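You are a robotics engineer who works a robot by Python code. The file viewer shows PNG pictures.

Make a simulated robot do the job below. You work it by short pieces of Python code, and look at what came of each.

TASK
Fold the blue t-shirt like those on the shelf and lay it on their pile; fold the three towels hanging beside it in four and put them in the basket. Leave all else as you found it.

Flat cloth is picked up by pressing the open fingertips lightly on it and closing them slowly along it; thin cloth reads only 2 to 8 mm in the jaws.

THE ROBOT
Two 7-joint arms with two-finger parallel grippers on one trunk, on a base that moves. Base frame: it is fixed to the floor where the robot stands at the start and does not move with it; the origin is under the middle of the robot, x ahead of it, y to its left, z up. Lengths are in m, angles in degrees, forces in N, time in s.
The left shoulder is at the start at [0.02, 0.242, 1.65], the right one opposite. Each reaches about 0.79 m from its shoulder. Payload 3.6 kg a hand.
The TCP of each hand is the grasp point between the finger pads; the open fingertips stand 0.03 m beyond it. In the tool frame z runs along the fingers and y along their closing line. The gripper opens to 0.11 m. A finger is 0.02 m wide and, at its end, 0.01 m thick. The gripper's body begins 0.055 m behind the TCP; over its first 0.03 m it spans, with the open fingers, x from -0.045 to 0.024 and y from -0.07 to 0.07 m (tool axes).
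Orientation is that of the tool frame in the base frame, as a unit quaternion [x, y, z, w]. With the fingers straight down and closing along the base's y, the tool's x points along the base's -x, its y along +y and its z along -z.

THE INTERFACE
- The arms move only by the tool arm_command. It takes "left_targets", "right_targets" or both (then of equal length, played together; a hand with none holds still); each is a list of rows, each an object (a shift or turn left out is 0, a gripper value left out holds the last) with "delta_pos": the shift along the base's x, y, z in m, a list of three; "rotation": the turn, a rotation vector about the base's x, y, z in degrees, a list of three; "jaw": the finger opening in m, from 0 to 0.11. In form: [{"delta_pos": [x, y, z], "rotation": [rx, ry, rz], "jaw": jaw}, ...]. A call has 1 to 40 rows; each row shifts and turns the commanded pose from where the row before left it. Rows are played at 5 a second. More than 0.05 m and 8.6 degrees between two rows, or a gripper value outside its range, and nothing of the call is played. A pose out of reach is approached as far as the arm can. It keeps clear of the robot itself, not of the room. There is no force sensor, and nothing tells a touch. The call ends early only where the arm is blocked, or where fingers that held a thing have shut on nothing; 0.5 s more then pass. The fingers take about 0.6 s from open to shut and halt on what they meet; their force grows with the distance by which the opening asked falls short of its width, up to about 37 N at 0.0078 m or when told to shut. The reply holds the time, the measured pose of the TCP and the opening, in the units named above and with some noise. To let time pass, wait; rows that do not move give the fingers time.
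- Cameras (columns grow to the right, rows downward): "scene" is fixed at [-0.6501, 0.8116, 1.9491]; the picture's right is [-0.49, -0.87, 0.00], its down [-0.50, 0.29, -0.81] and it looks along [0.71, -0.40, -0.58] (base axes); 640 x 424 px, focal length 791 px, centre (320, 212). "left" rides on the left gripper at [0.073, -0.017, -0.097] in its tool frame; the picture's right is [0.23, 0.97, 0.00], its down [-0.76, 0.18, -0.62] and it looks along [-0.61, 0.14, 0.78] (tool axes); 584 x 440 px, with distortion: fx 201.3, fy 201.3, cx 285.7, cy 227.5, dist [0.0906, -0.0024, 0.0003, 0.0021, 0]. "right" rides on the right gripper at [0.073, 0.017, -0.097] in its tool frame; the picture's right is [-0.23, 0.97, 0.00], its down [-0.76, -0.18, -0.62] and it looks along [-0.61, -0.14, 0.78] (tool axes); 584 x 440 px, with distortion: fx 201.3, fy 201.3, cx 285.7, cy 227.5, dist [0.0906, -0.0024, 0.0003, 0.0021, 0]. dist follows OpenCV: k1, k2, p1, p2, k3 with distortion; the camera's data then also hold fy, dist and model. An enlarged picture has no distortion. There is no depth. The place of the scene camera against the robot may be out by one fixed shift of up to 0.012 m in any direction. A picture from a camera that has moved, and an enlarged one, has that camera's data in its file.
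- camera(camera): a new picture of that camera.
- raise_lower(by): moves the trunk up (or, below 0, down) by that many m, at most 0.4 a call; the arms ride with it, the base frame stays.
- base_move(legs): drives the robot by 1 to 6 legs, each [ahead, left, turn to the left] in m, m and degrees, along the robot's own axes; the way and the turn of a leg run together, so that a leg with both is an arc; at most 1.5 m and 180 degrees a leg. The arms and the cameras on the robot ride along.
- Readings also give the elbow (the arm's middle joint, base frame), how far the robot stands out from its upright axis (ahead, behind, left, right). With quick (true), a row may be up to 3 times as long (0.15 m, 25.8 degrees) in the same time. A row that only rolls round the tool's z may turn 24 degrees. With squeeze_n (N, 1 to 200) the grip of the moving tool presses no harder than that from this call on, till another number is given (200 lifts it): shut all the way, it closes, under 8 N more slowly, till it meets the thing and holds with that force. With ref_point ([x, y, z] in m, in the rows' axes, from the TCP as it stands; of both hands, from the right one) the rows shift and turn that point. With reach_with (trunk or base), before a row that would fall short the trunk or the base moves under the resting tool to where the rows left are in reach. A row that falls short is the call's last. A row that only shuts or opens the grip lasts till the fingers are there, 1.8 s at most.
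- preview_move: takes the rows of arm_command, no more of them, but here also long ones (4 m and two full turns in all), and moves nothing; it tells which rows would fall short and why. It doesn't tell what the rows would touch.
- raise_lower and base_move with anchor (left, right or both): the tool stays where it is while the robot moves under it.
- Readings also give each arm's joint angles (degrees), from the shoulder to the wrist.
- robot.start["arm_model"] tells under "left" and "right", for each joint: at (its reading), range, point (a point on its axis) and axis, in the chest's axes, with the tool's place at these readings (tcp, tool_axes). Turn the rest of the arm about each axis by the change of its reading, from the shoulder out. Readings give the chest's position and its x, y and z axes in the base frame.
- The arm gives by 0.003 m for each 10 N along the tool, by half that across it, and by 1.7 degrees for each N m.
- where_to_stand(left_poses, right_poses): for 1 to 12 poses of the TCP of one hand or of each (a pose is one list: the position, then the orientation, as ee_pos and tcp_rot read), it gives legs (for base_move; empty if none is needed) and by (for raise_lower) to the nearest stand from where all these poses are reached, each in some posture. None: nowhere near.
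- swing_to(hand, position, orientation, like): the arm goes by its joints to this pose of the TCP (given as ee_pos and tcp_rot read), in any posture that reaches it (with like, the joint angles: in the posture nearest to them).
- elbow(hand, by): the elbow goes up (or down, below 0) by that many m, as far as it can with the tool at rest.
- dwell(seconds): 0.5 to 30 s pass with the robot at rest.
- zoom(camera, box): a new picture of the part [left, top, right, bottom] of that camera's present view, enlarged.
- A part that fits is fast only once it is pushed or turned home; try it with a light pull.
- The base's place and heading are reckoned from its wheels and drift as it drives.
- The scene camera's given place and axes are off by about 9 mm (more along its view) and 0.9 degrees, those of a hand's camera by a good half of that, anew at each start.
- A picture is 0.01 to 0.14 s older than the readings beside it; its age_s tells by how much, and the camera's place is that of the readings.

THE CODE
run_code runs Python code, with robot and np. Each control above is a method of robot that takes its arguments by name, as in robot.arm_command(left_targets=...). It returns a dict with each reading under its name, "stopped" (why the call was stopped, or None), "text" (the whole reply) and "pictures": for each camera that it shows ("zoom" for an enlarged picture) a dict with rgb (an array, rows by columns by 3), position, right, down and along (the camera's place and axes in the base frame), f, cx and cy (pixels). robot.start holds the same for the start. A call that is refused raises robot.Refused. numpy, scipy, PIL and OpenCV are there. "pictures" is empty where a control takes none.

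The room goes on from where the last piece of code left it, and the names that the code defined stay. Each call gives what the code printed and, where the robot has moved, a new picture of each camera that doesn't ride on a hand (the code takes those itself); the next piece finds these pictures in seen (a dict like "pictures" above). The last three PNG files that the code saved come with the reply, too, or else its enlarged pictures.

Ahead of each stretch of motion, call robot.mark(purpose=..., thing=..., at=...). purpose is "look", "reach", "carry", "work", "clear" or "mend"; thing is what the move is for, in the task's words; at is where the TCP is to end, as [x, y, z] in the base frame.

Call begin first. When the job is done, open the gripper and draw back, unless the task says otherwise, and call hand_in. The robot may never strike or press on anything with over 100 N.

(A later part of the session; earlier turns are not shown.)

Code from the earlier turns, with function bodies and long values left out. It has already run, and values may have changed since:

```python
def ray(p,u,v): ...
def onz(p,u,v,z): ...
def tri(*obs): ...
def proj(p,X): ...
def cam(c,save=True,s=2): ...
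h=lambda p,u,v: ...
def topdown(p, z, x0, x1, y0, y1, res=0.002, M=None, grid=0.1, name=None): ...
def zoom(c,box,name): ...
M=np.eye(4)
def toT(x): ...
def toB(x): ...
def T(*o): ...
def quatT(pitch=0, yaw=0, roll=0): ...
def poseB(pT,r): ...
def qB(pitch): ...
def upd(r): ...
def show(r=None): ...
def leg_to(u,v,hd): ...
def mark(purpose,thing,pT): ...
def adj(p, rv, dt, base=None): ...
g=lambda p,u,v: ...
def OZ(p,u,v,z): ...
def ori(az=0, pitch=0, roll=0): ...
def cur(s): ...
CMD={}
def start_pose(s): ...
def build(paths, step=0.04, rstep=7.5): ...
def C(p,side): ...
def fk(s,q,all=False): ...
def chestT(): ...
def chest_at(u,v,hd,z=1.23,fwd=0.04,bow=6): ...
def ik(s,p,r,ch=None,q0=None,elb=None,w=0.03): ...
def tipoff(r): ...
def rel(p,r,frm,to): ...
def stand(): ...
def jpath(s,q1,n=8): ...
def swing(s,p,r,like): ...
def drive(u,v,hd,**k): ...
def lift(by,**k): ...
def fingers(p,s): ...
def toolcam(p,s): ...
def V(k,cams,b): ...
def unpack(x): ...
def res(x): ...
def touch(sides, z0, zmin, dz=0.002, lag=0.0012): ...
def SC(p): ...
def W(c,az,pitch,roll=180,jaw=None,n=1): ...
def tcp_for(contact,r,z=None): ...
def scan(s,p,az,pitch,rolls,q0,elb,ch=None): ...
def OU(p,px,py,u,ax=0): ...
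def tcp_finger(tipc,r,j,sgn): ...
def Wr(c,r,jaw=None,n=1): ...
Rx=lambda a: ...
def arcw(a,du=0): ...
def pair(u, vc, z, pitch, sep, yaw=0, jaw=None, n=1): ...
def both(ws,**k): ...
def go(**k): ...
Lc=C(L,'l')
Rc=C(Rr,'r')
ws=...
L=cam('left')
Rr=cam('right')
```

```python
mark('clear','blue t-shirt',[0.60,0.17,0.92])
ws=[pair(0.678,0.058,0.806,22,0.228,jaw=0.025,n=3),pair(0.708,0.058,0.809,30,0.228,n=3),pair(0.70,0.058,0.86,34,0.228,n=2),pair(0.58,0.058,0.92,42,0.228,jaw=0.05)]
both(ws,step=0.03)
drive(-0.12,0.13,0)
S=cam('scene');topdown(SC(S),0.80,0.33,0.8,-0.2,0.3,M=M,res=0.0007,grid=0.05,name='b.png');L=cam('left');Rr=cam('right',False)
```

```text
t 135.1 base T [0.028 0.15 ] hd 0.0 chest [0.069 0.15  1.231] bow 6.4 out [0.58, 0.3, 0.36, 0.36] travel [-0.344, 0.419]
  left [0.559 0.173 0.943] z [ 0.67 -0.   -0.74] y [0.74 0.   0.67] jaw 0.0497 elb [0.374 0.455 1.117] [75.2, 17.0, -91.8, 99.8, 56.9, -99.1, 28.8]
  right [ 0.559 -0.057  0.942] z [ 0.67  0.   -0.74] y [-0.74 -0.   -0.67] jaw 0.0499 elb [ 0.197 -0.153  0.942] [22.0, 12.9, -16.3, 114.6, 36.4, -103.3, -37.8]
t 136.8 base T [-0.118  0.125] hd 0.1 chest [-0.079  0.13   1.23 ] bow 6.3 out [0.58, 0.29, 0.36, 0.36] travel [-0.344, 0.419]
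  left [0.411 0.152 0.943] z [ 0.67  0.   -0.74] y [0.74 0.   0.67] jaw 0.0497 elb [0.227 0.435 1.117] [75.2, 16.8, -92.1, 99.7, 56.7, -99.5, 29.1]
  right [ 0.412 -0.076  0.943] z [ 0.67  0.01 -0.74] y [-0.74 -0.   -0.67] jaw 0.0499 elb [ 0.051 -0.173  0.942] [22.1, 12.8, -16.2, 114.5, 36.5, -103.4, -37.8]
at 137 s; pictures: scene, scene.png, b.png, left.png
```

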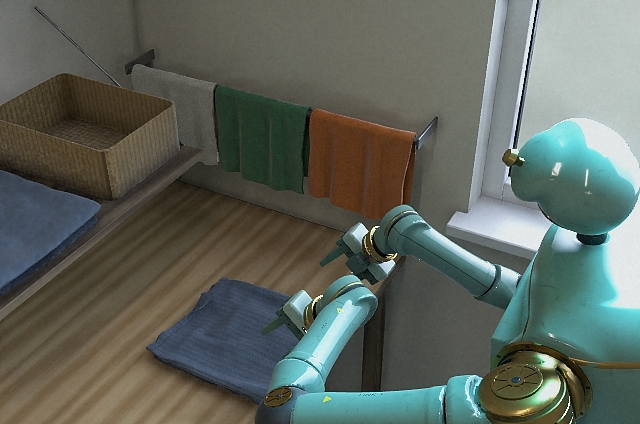

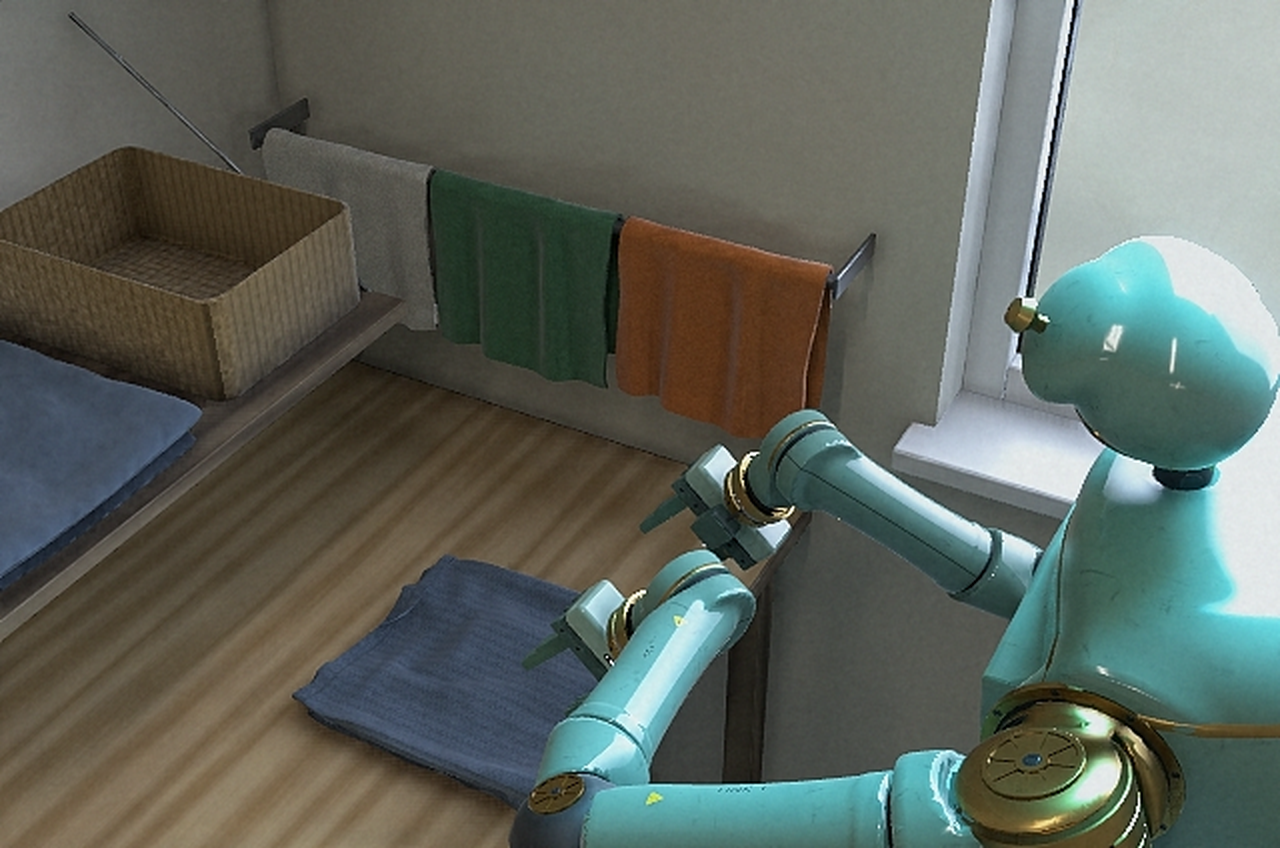

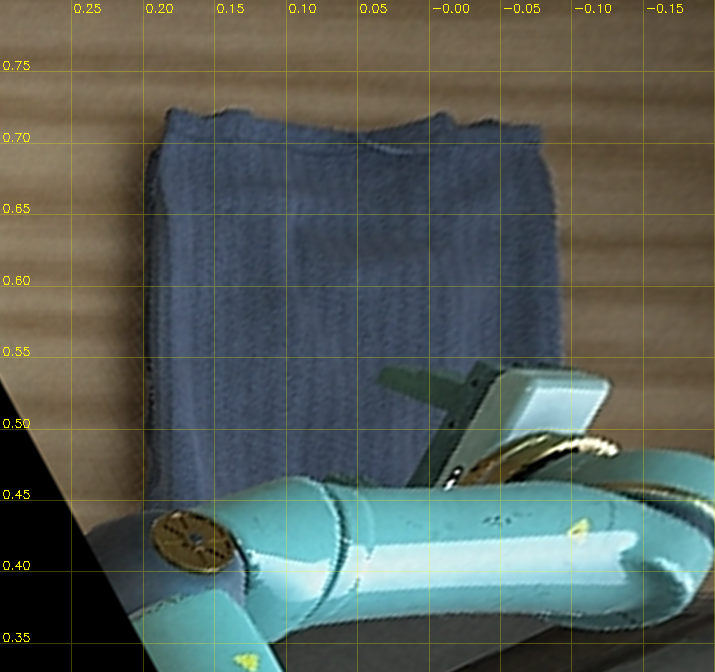

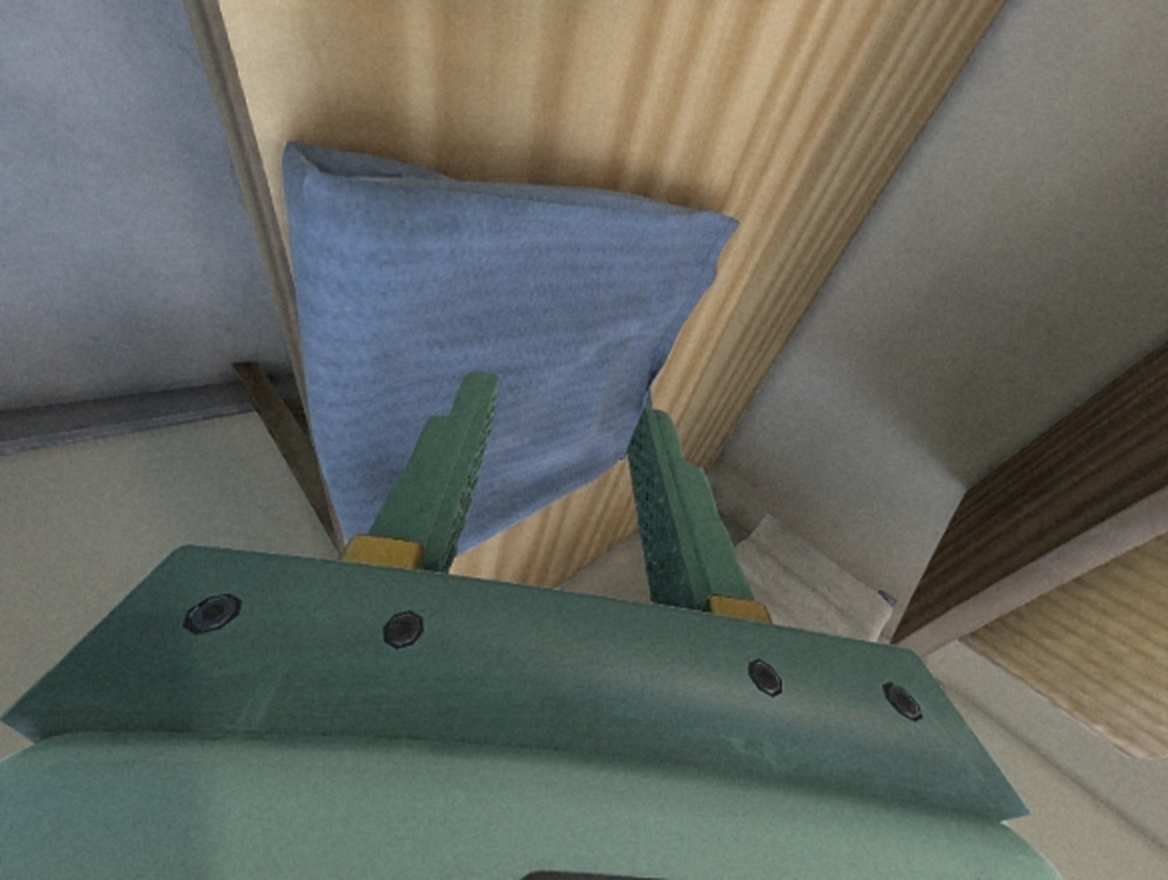

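```python
Lc=C(L,'l');Rc=C(Rr,'r')
print('near L',OZ(*h(Lc,290,143),0.79),'near mid',OZ(*h(Lc,300,330),0.80),'edge',OZ(*h(Lc,235,100),0.781),OZ(*h(Lc,281,260),0.781),'far L',OZ(*h(Lc,739,220),0.795),'far R',OZ(*h(Lc,622,459),0.79))
mark('work','blue t-shirt',[0.41,0.14,0.82])
def lowf(u,v,z,s,pitch=42,j=0.05,n=1):
    r=ori(0,pitch,-90 if s=='left' else 90);Q=r.as_matrix();dn=-Q[:,1]*np.sign(Q[2,1])
    return (np.array([u,v,z])-0.03*Q[:,2]-dn*(j/2+0.01),r,j,n)
go(left=[lowf(0.46,0.145,0.83,'left'),lowf(0.46,0.145,0.803,'left',n=2)],right=[lowf(0.46,-0.035,0.83,'right'),lowf(0.46,-0.035,0.803,'right',n=2)],quiet=True)
touch(['left','right'],{'left':0.0003,'right':0.0003},{s:CMD[s][0][2]-0.018 for s in CMD},dz=0.003,lag=0.001)
go(**{s:[(CMD[s][0]+[-0.048,0,0],None,None,6)] for s in('left','right')})
L=cam('left');S=cam('scene',False);topdown(SC(S),0.80,0.33,0.8,-0.2,0.3,M=M,res=0.0007,grid=0.05,name='b.png');
```

```text
near L [0.395 0.195 0.79 ] near mid [0.383 0.13  0.8  ] edge [0.384 0.202 0.781] [0.386 0.152 0.781] far L [0.735 0.196 0.795] far R [ 0.716 -0.08   0.79 ]
{'left': [(np.float64(0.8457), np.float64(-0.0)), (np.float64(0.8427), np.float64(-0.0001)), (np.float64(0.8397), np.float64(-0.0003)), (np.float64(0.8367), np.float64(0.0007)), (np.float64(0.8337), np.float64(0.0017))], 'right': [(np.float64(0.8457), np.float64(0.0003)), (np.float64(0.8427), np.float64(0.0003)), (np.float64(0.8397), np.float64(0.0001)), (np.float64(0.8367), np.float64(0.0009)), (np.float64(0.8337), np.float64(0.0016))]}
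t 144.0 base T [-0.118  0.125] hd 0.1 chest [-0.079  0.13   1.23 ] bow 6.4 out [0.58, 0.29, 0.34, 0.36] travel [-0.344, 0.419]
  left [0.419 0.145 0.836] z [ 0.67  0.   -0.74] y [0.74 0.   0.67] jaw 0.0494 elb [0.206 0.407 1.067] [65.8, 11.7, -97.1, 83.2, 40.6, -83.1, 25.4]
  right [ 0.418 -0.035  0.835] z [ 0.67  0.01 -0.74] y [-0.74 -0.   -0.67] jaw 0.0494 elb [ 0.036 -0.167  0.935] [19.3, 12.5, -26.8, 98.2, 19.4, -78.8, -37.2]
at 145 s; pictures: scene, left.png, b.png
```

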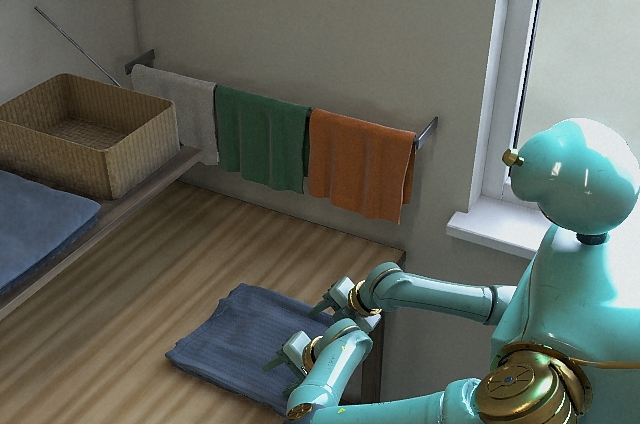

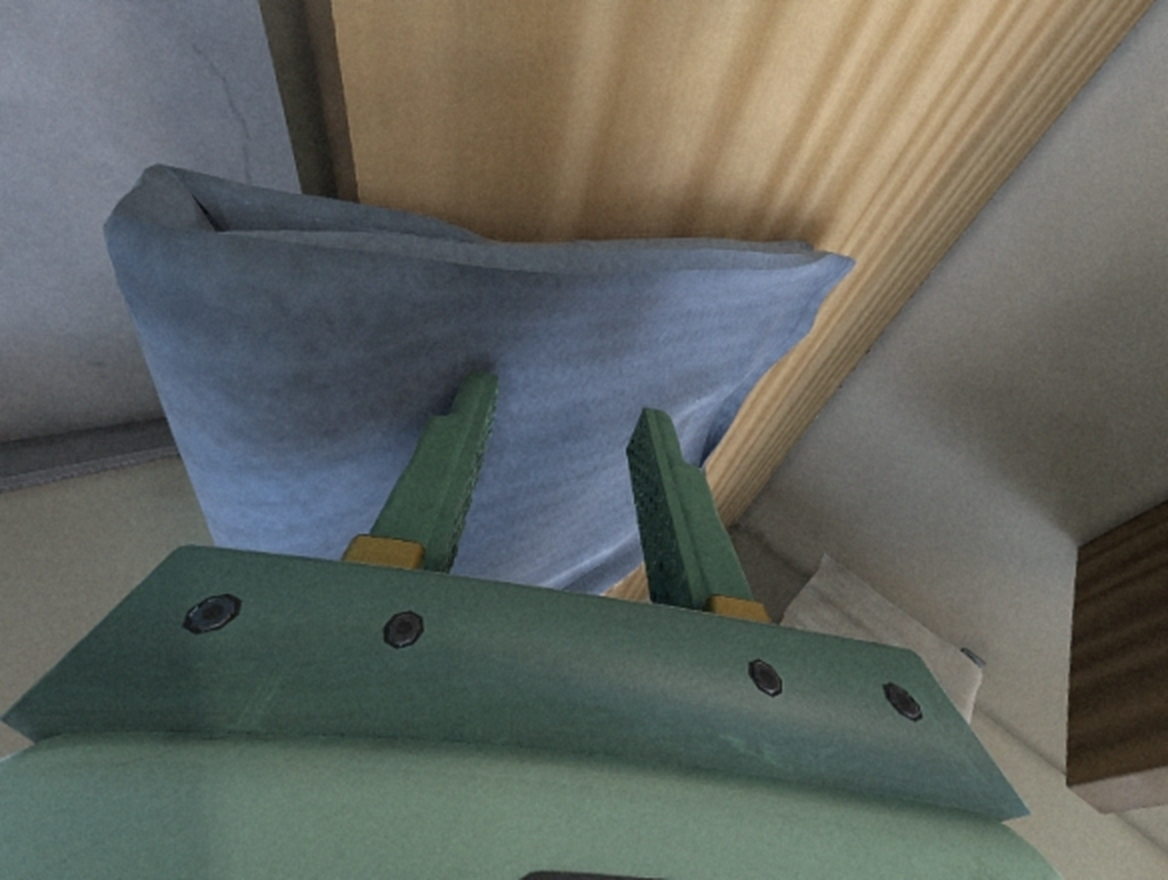

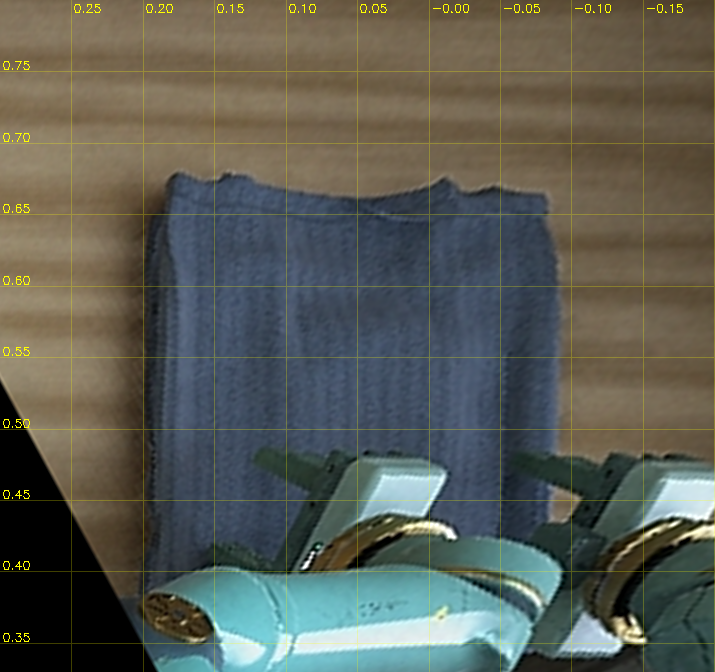

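```python
Lc=C(L,'l');Rr=cam('right',False);Rc=C(Rr,'r')
print('fold',OZ(*h(Lc,107,225),0.80),OZ(*h(Lc,155,165),0.785),OZ(*h(Lc,190,480),0.80),'edge',OZ(*h(Lc,350,120),0.781))
mark('reach','blue t-shirt',[0.345,0.155,0.79])
def pairT(u,vc,z,pitch,sep,jaw=None,n=1):
    return ([u,vc+sep/2,z],ori(0,pitch,-90),jaw,n),([u,vc-sep/2,z],ori(0,pitch,90),jaw,n)
ws=[pairT(0.38,0.056,0.90,55,0.2,0.09),pairT(0.305,0.056,0.88,68,0.2,0.10),pairT(0.298,0.056,0.805,82,0.2,0.10),pairT(0.345,0.056,0.787,90,0.2,0.075)]
both(ws)
Za=zoom('left',[150,70,430,280],'a.png');Zb=zoom('right',[150,70,430,280],'b.png')
```

```text
fold [0.347 0.191 0.8  ] [0.355 0.196 0.785] [0.343 0.142 0.8  ] edge [0.387 0.209 0.781]
t 147.5 base T [-0.118  0.125] hd 0.1 chest [-0.078  0.13   1.23 ] bow 6.4 out [0.49, 0.29, 0.31, 0.39] travel [-0.344, 0.419]
  left [0.345 0.156 0.786] z [1. 0. 0.] y [-0.  0.  1.] jaw 0.0749 elb [0.133 0.369 0.981] [46.6, 4.3, -115.9, 65.5, -9.8, -109.3, 73.4]
  right [ 0.345 -0.044  0.788] z [ 1.  0. -0.] y [-0.  0. -1.] jaw 0.0746 elb [-0.06  -0.184  0.923] [1.7, 16.4, -36.4, 81.2, -95.6, -46.5, 48.0]
at 148 s; pictures: scene, a.png, b.png
```

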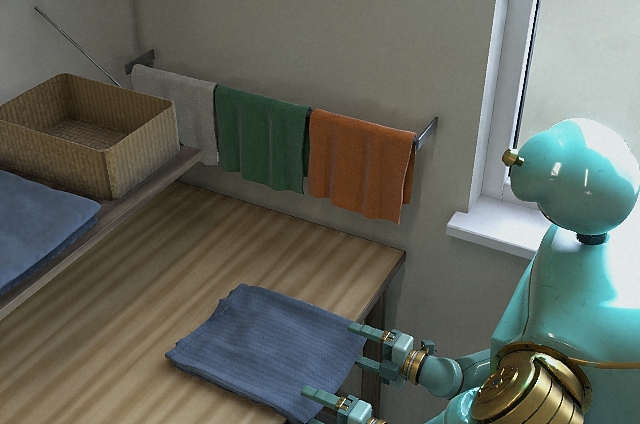

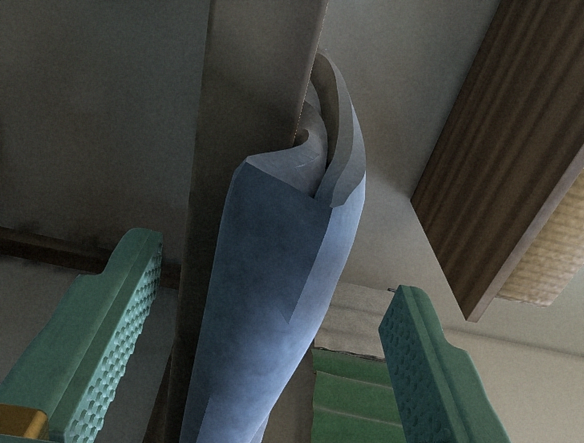

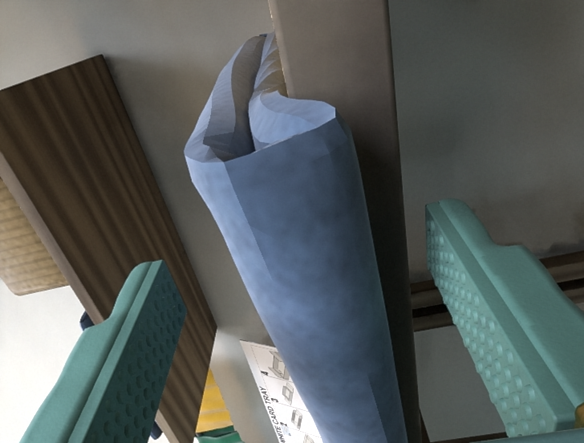

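```python
both([pairT(0.351,0.056,0.787,90,0.2,n=1),pairT(0.351,0.056,0.791,90,0.2,0.0,n=8),pairT(0.351,0.056,0.791,90,0.2,n=2)])
Za=zoom('left',[150,70,430,280],'a.png');Zb=zoom('right',[150,70,430,280],'b.png');Zs=zoom('scene',[150,260,420,424],'c.png')
```

```text
t 151.3 base T [-0.118  0.125] hd 0.1 chest [-0.078  0.13   1.23 ] bow 6.4 out [0.5, 0.29, 0.32, 0.39] travel [-0.344, 0.419]
  left [0.351 0.156 0.79 ] z [ 1.  0. -0.] y [0. 0. 1.] jaw 0.0083 elb [0.136 0.37  0.984] [47.3, 4.5, -115.6, 66.0, -9.8, -108.5, 72.7]
  right [ 0.351 -0.044  0.791] z [ 1.  0. -0.] y [-0.  0. -1.] jaw 0.0078 elb [-0.057 -0.183  0.923] [2.2, 16.3, -36.1, 81.5, -94.9, -45.5, 46.7]
at 151 s; pictures: scene, a.png, b.png, c.png
```

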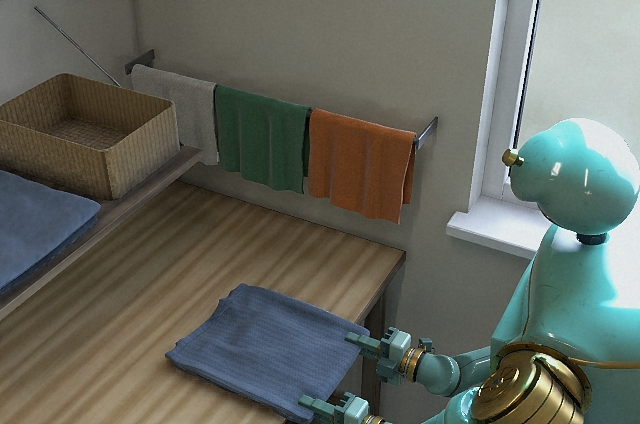

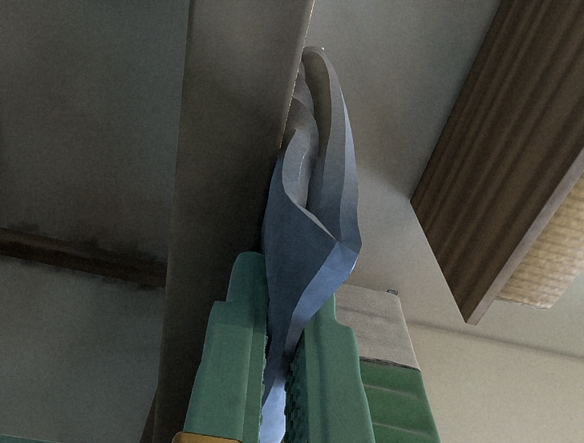

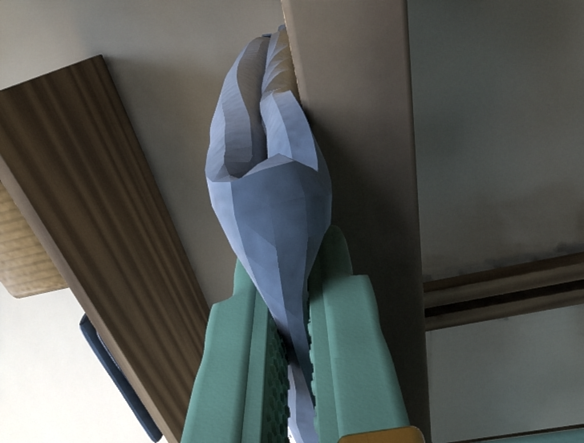

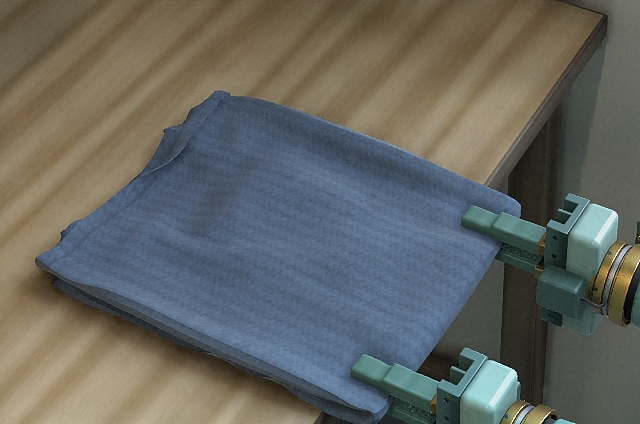

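```python
mark('work','blue t-shirt',[0.41,0.16,1.13])
ws=[pair(0.39,0.056,0.84,76,0.2),pair(0.41,0.056,0.93,58,0.2),pair(0.425,0.058,1.03,45,0.2),pair(0.43,0.06,1.105,42,0.2)]
both(ws,step=0.03)
S=cam('scene');L=cam('left');Rr=cam('right')
```

```text
t 154.3 base T [-0.118  0.125] hd 0.1 chest [-0.078  0.13   1.23 ] bow 6.4 out [0.56, 0.29, 0.37, 0.31] travel [-0.344, 0.419]
  left [0.41  0.16  1.126] z [ 0.67 -0.   -0.74] y [ 0.74 -0.    0.67] jaw 0.0078 elb [0.245 0.438 1.197] [89.3, 17.2, -74.8, 107.1, 87.8, -124.0, 32.2]
  right [ 0.41  -0.04   1.127] z [ 0.67 -0.   -0.74] y [-0.74  0.   -0.67] jaw 0.0075 elb [ 0.146 -0.004  1.016] [44.7, -19.9, -1.3, 120.1, 42.2, -153.2, -34.9]
at 156 s; pictures: scene, scene.png, left.png, right.png
```

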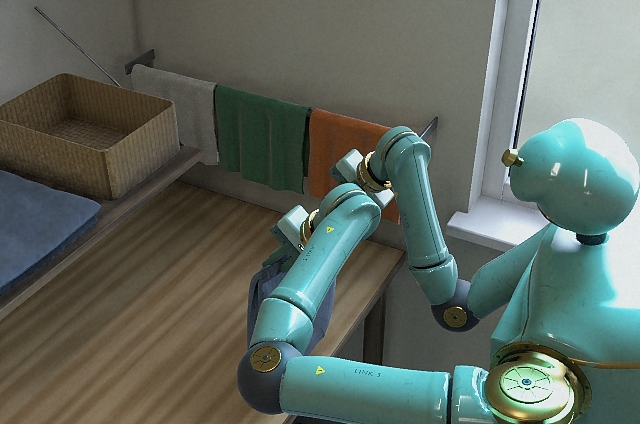

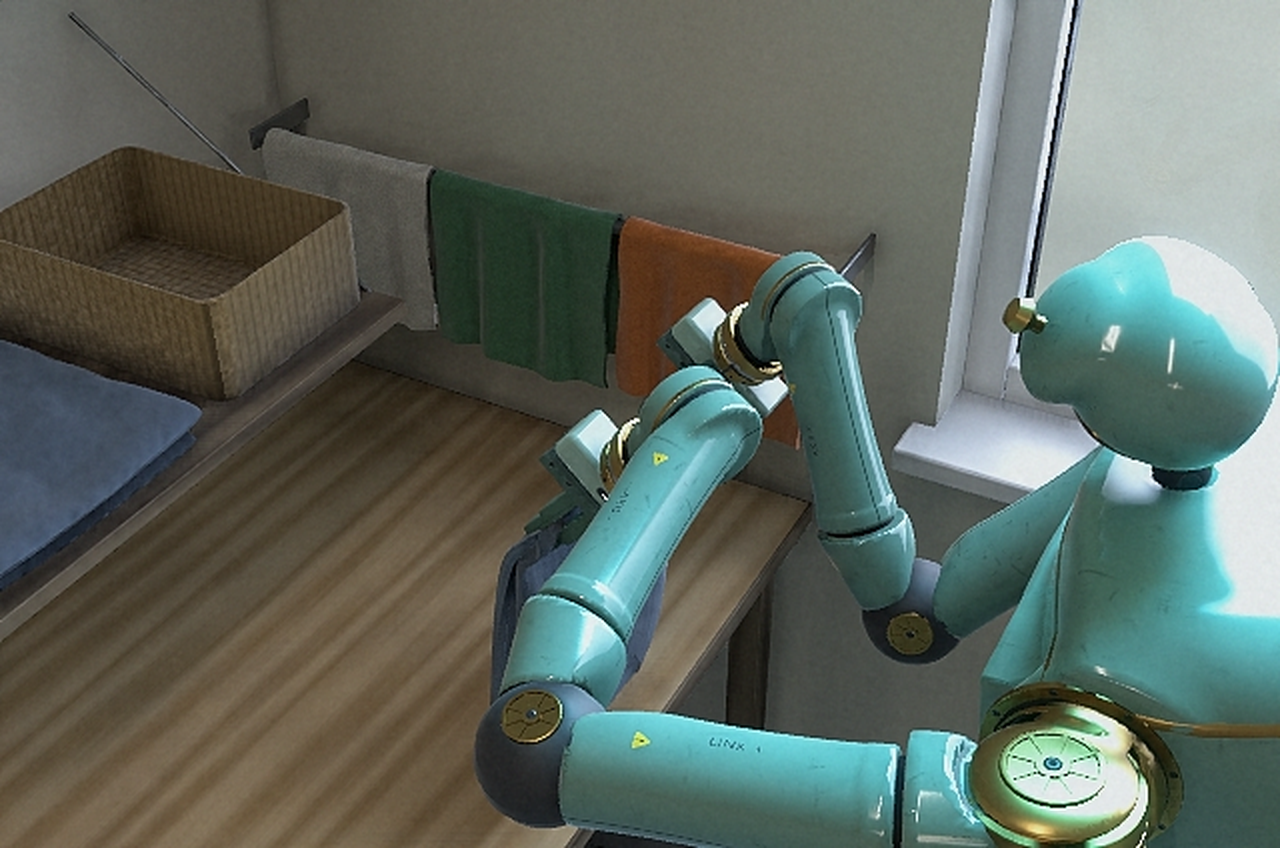

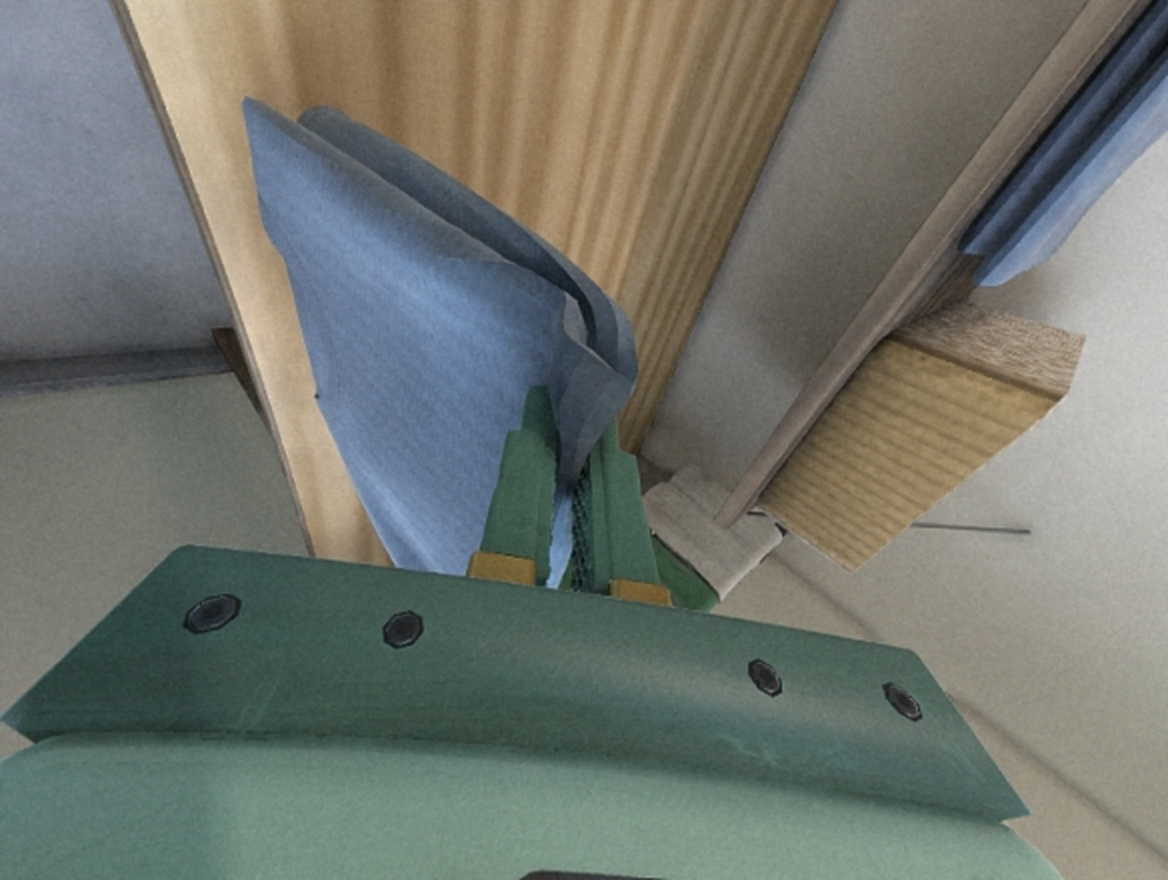

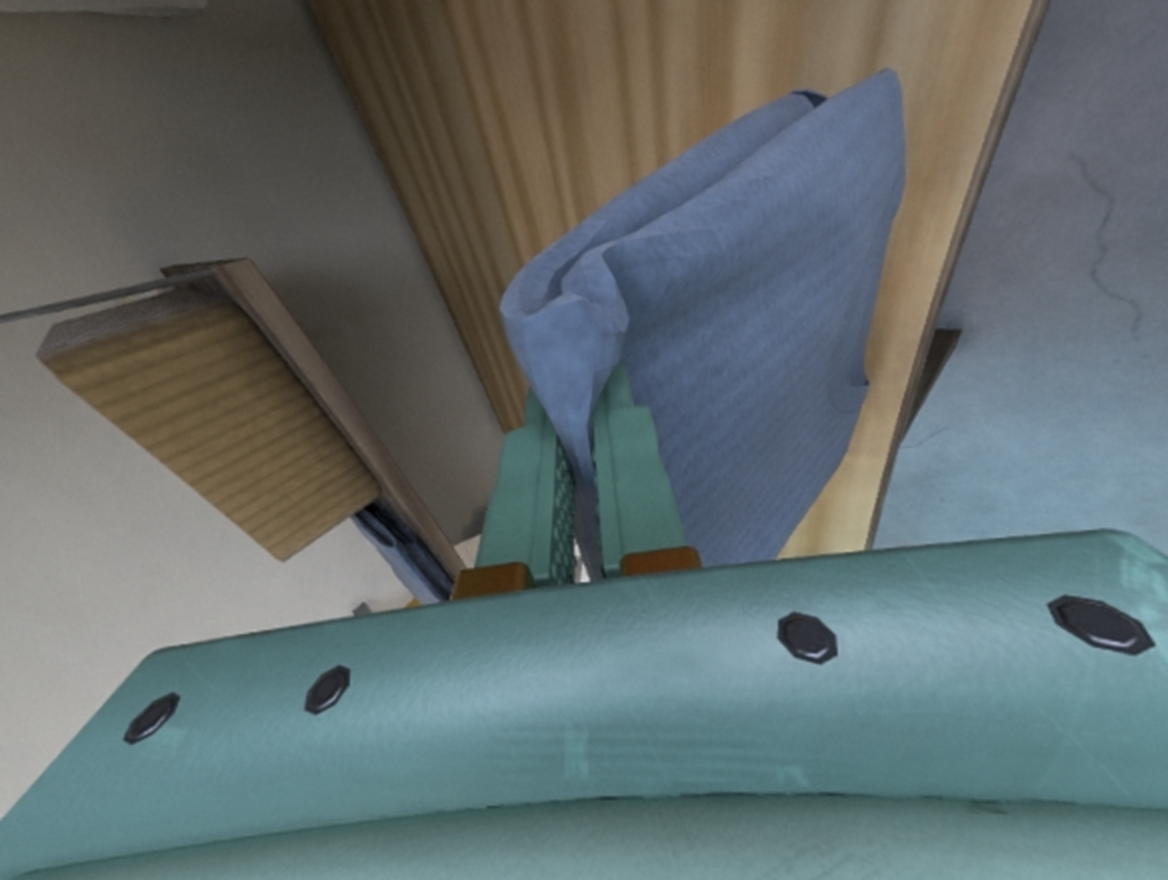

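```python
mark('work','blue t-shirt',[0.74,0.25,0.84])
drive(-0.25,0.17,0)
c=(cur('left')[0]+cur('right')[0])/2;print(c)
ws=[pair(0.30,0.13,1.0,33,0.2),pair(0.295,0.15,0.835,20,0.2)]
both(ws,step=0.04)
S=cam('scene');L=cam('left')
```

```text
t 158.6 base T [-0.248  0.174] hd 0.3 chest [-0.209  0.174  1.231] bow 6.4 out [0.56, 0.28, 0.37, 0.31] travel [-0.344, 0.419]
  left [0.279 0.204 1.126] z [ 0.67  0.   -0.74] y [ 0.74 -0.    0.67] jaw 0.0078 elb [0.114 0.482 1.198] [89.1, 17.3, -74.8, 107.1, 87.4, -123.8, 32.1]
  right [0.279 0.005 1.127] z [ 0.67 -0.   -0.74] y [-0.74  0.   -0.67] jaw 0.0075 elb [0.02  0.015 1.011] [44.7, -14.7, -4.7, 120.1, 51.6, -157.9, -24.9]
[0.27939696 0.10439115 1.1264    ]
t 161.8 base T [-0.248  0.174] hd 0.3 chest [-0.209  0.174  1.231] bow 6.4 out [0.57, 0.28, 0.39, 0.3] travel [-0.344, 0.419]
  left [0.285 0.249 0.864] z [ 0.35 -0.   -0.94] y [0.94 0.   0.35] jaw 0.0078 elb [0.07  0.497 1.075] [64.8, 20.1, -79.9, 86.0, 69.9, -93.1, 4.7]
  right [0.284 0.05  0.864] z [ 0.35 -0.   -0.94] y [-0.94  0.   -0.35] jaw 0.0075 elb [-0.036 -0.059  0.956] [30.9, 0.6, -22.5, 90.7, 40.5, -115.9, -28.6]
at 162 s; pictures: scene, scene.png, left.png
```

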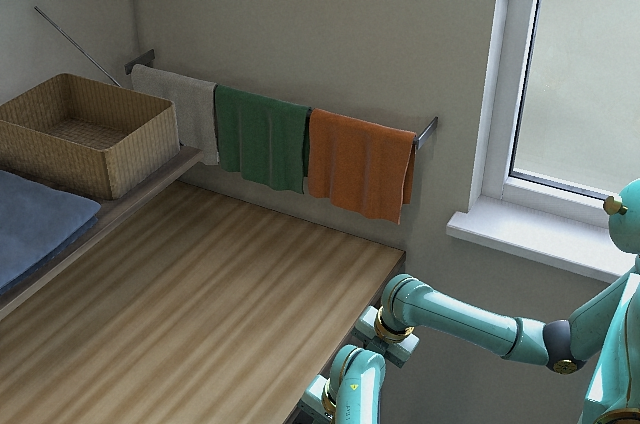

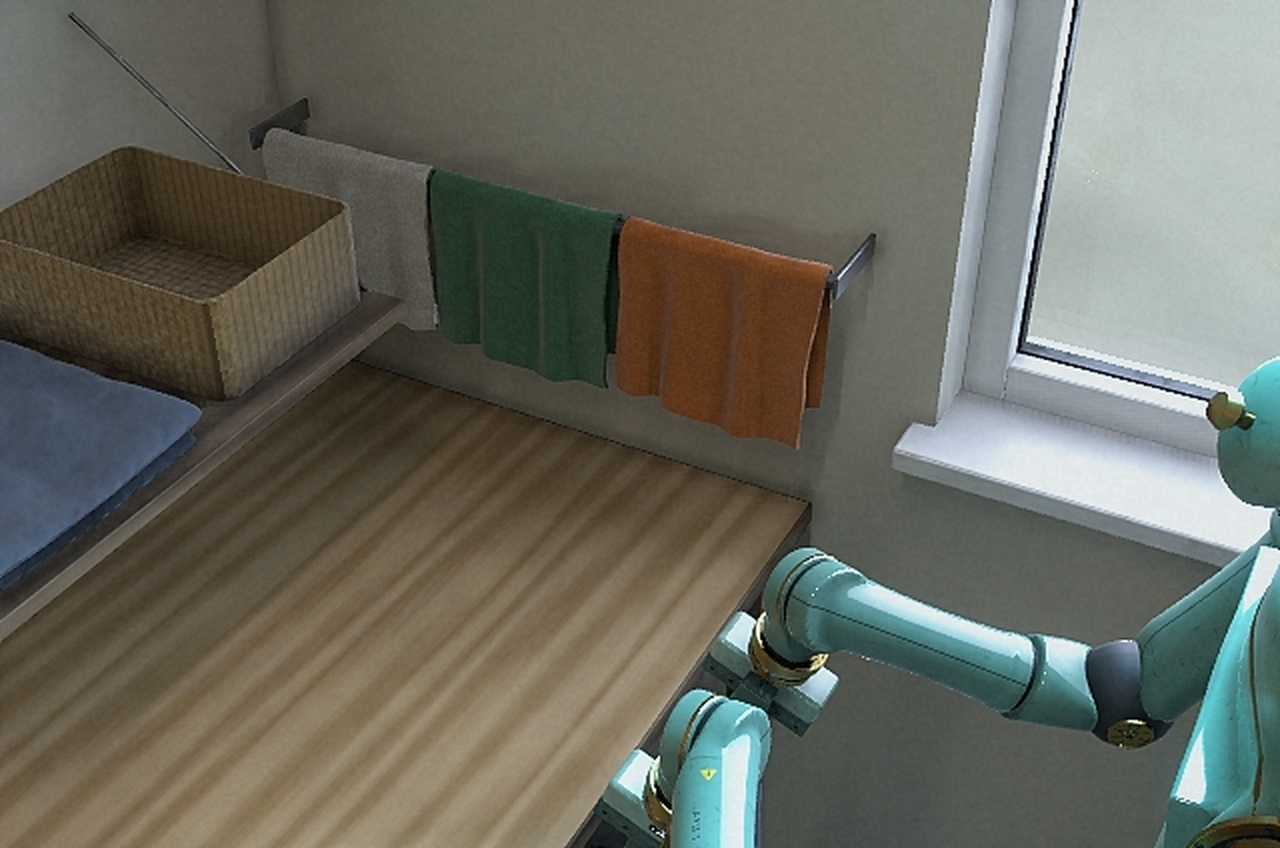

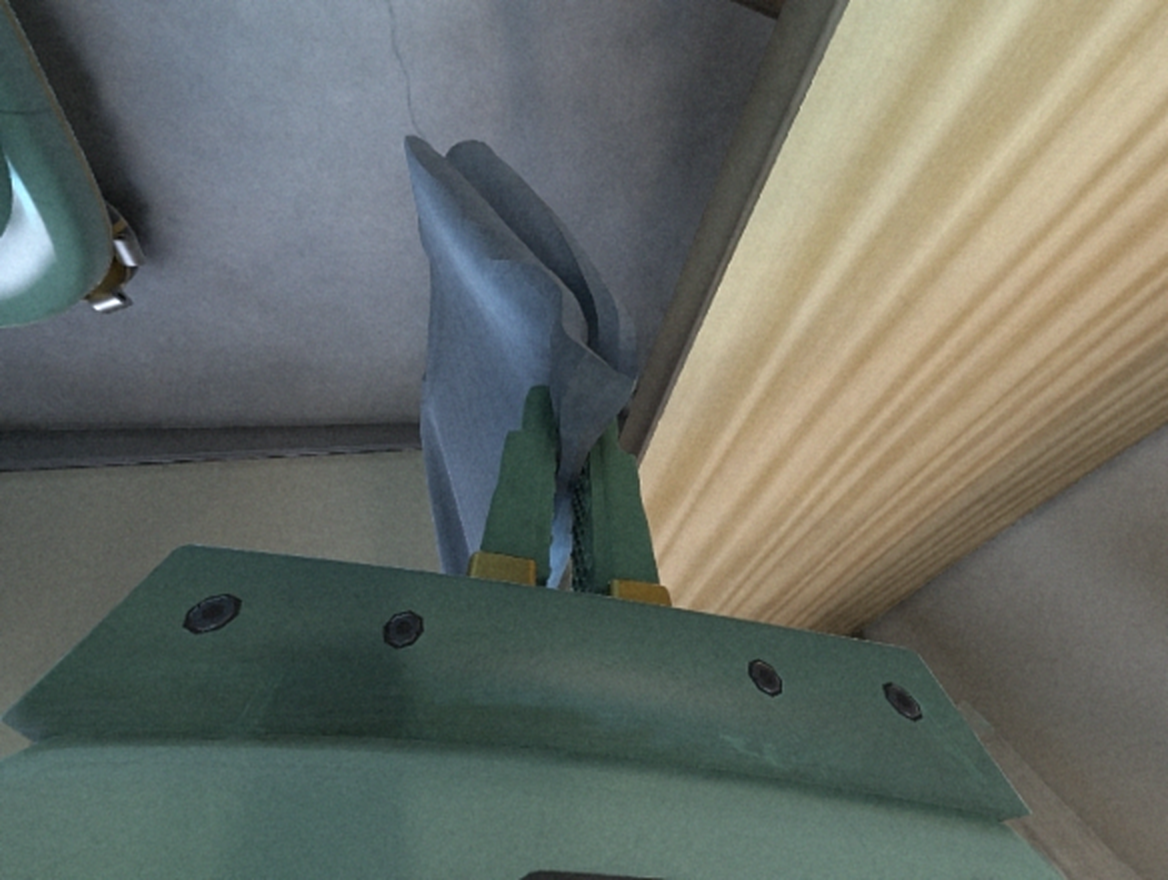

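```python
drive(0.19,0.17,0)
S=cam('scene');L=cam('left');Rr=cam('right')
```

```text
t 168.1 base T [0.189 0.171] hd -0.1 chest [0.231 0.168 1.231] bow 6.4 out [0.57, 0.33, 0.39, 0.3] travel [-0.344, 0.419]
  left [0.726 0.241 0.864] z [ 0.35 -0.   -0.94] y [ 0.94 -0.    0.35] jaw 0.0078 elb [0.512 0.488 1.075] [64.8, 20.1, -79.8, 86.0, 69.9, -93.1, 4.7]
  right [0.724 0.041 0.864] z [ 0.35 -0.01 -0.94] y [-0.94  0.01 -0.35] jaw 0.0075 elb [ 0.403 -0.066  0.956] [30.9, 0.6, -22.5, 90.7, 40.6, -116.0, -28.6]
at 168 s; pictures: scene, scene.png, left.png, right.png
```

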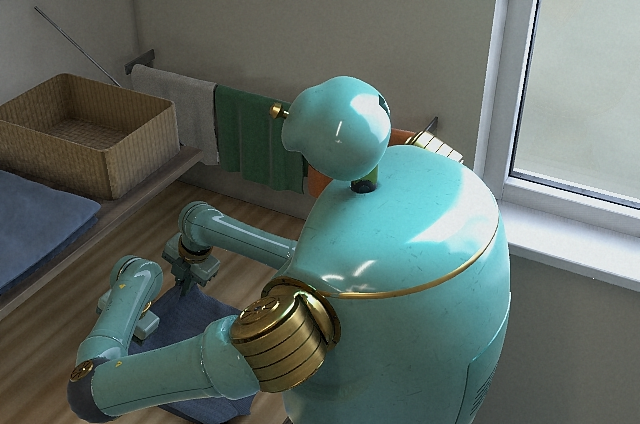

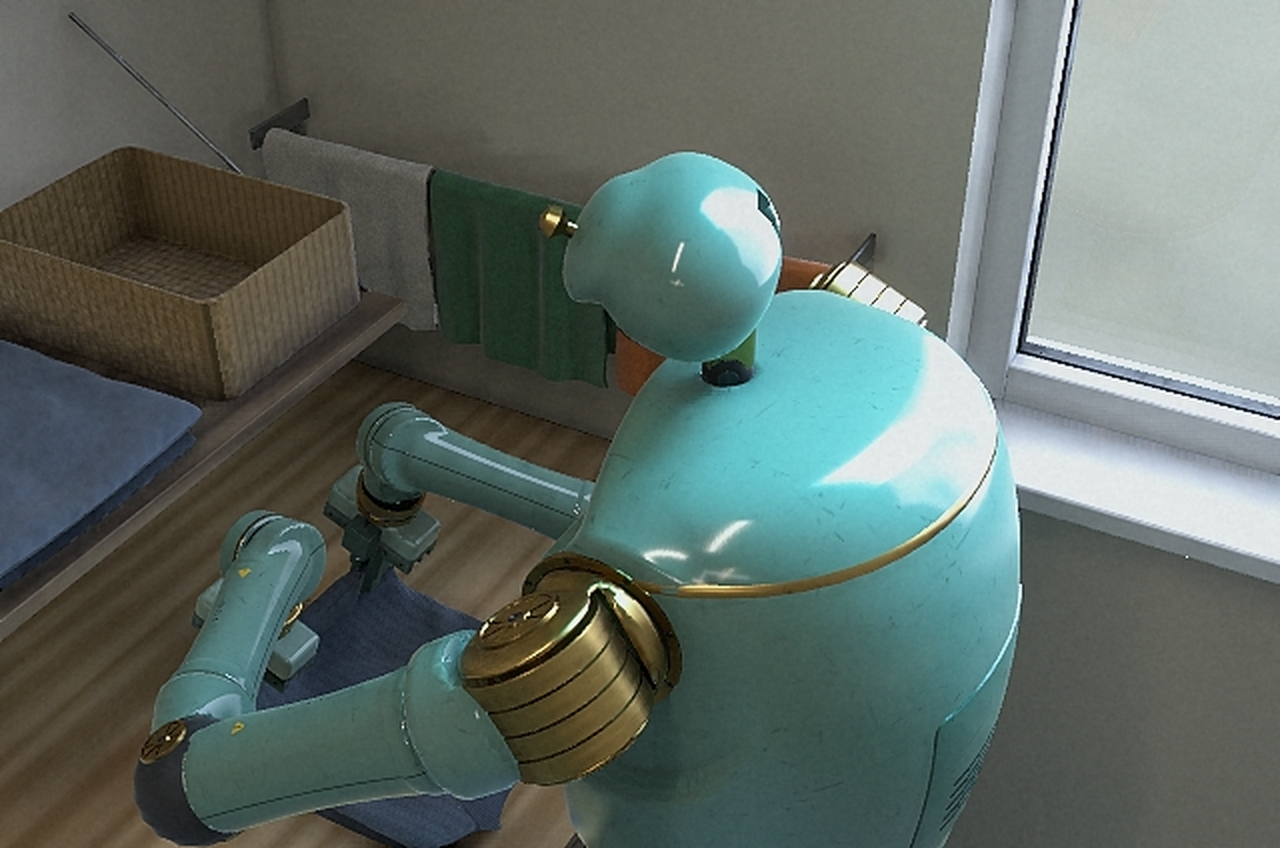

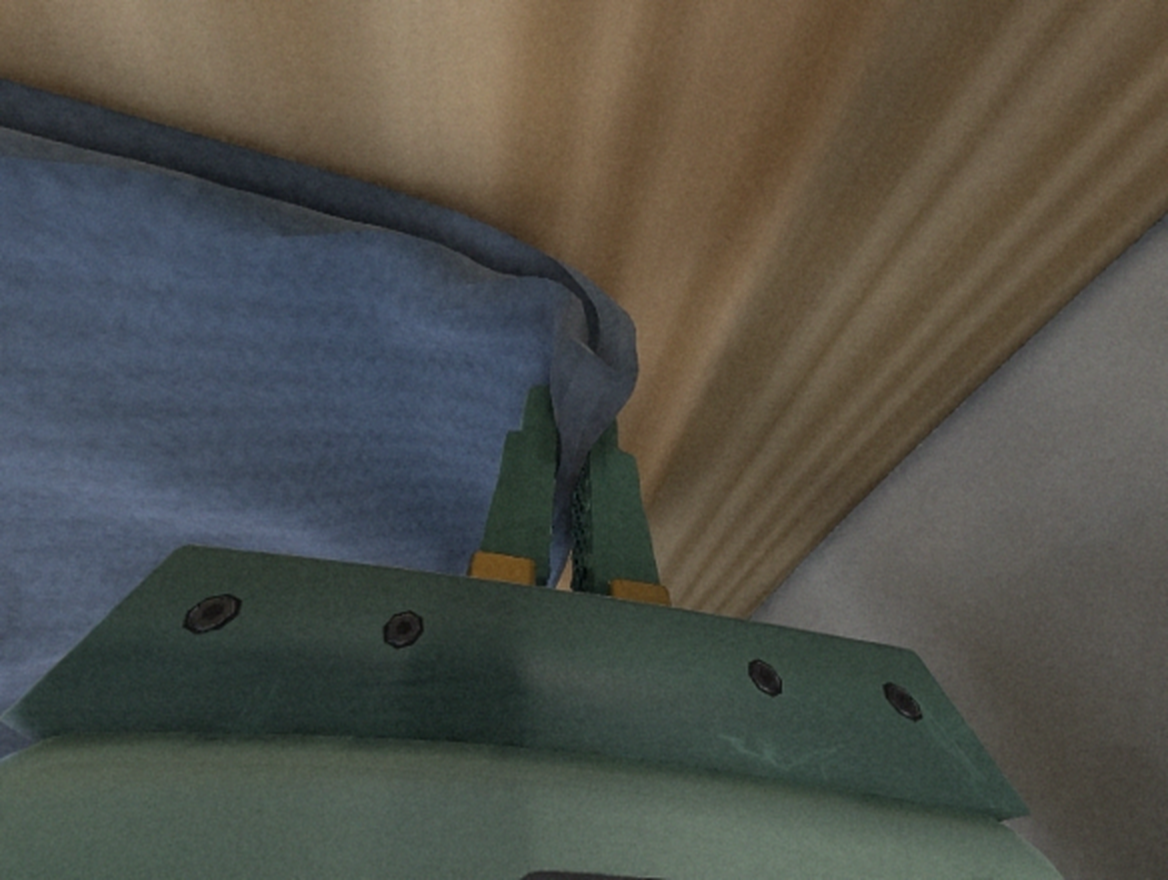

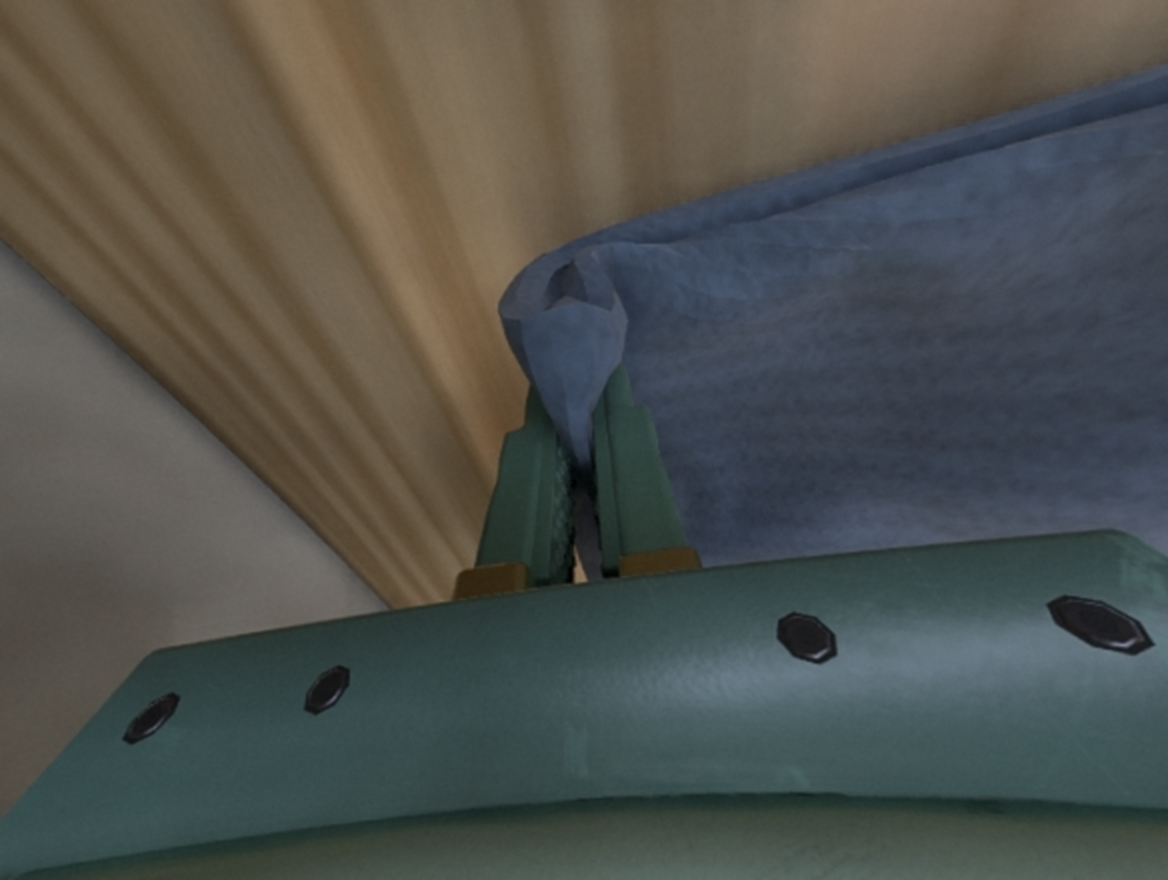

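```python
ws=[pair(0.738,0.141,0.815,10,0.2,n=3),pair(0.758,0.141,0.817,14,0.2,jaw=0.045,n=4)]
both(ws,quiet=True)
mark('clear','blue t-shirt',[0.66,0.33,0.90])
go(left=[pair(0.765,0.141,0.835,26,0.2,n=2)[0],pair(0.73,0.141,0.87,35,0.2)[0],([0.62,0.42,0.90],ori(0,35,-90),None)],
   right=[pair(0.765,0.141,0.835,26,0.2,n=2)[1],pair(0.73,0.141,0.87,35,0.2)[1],([0.66,0.06,0.90],ori(0,25,90),0.11)])
S=cam('scene');L=cam('left');Rr=cam('right')
```

```text
t 173.2 base T [0.189 0.171] hd -0.1 chest [0.231 0.168 1.231] bow 6.4 out [0.54, 0.33, 0.57, 0.3] travel [-0.344, 0.419]
  left [0.619 0.42  0.9  ] z [ 0.58 -0.   -0.82] y [ 0.82 -0.    0.58] jaw 0.0445 elb [0.381 0.673 1.121] [55.2, 62.7, -81.9, 129.3, 45.6, -82.0, 11.4]
  right [0.66  0.059 0.9  ] z [ 0.43  0.   -0.9 ] y [-0.9  -0.01 -0.43] jaw 0.11 elb [ 0.348 -0.048  0.933] [19.8, -2.8, -23.5, 111.2, 37.5, -126.4, -24.5]
at 173 s; pictures: scene, scene.png, left.png, right.png
```

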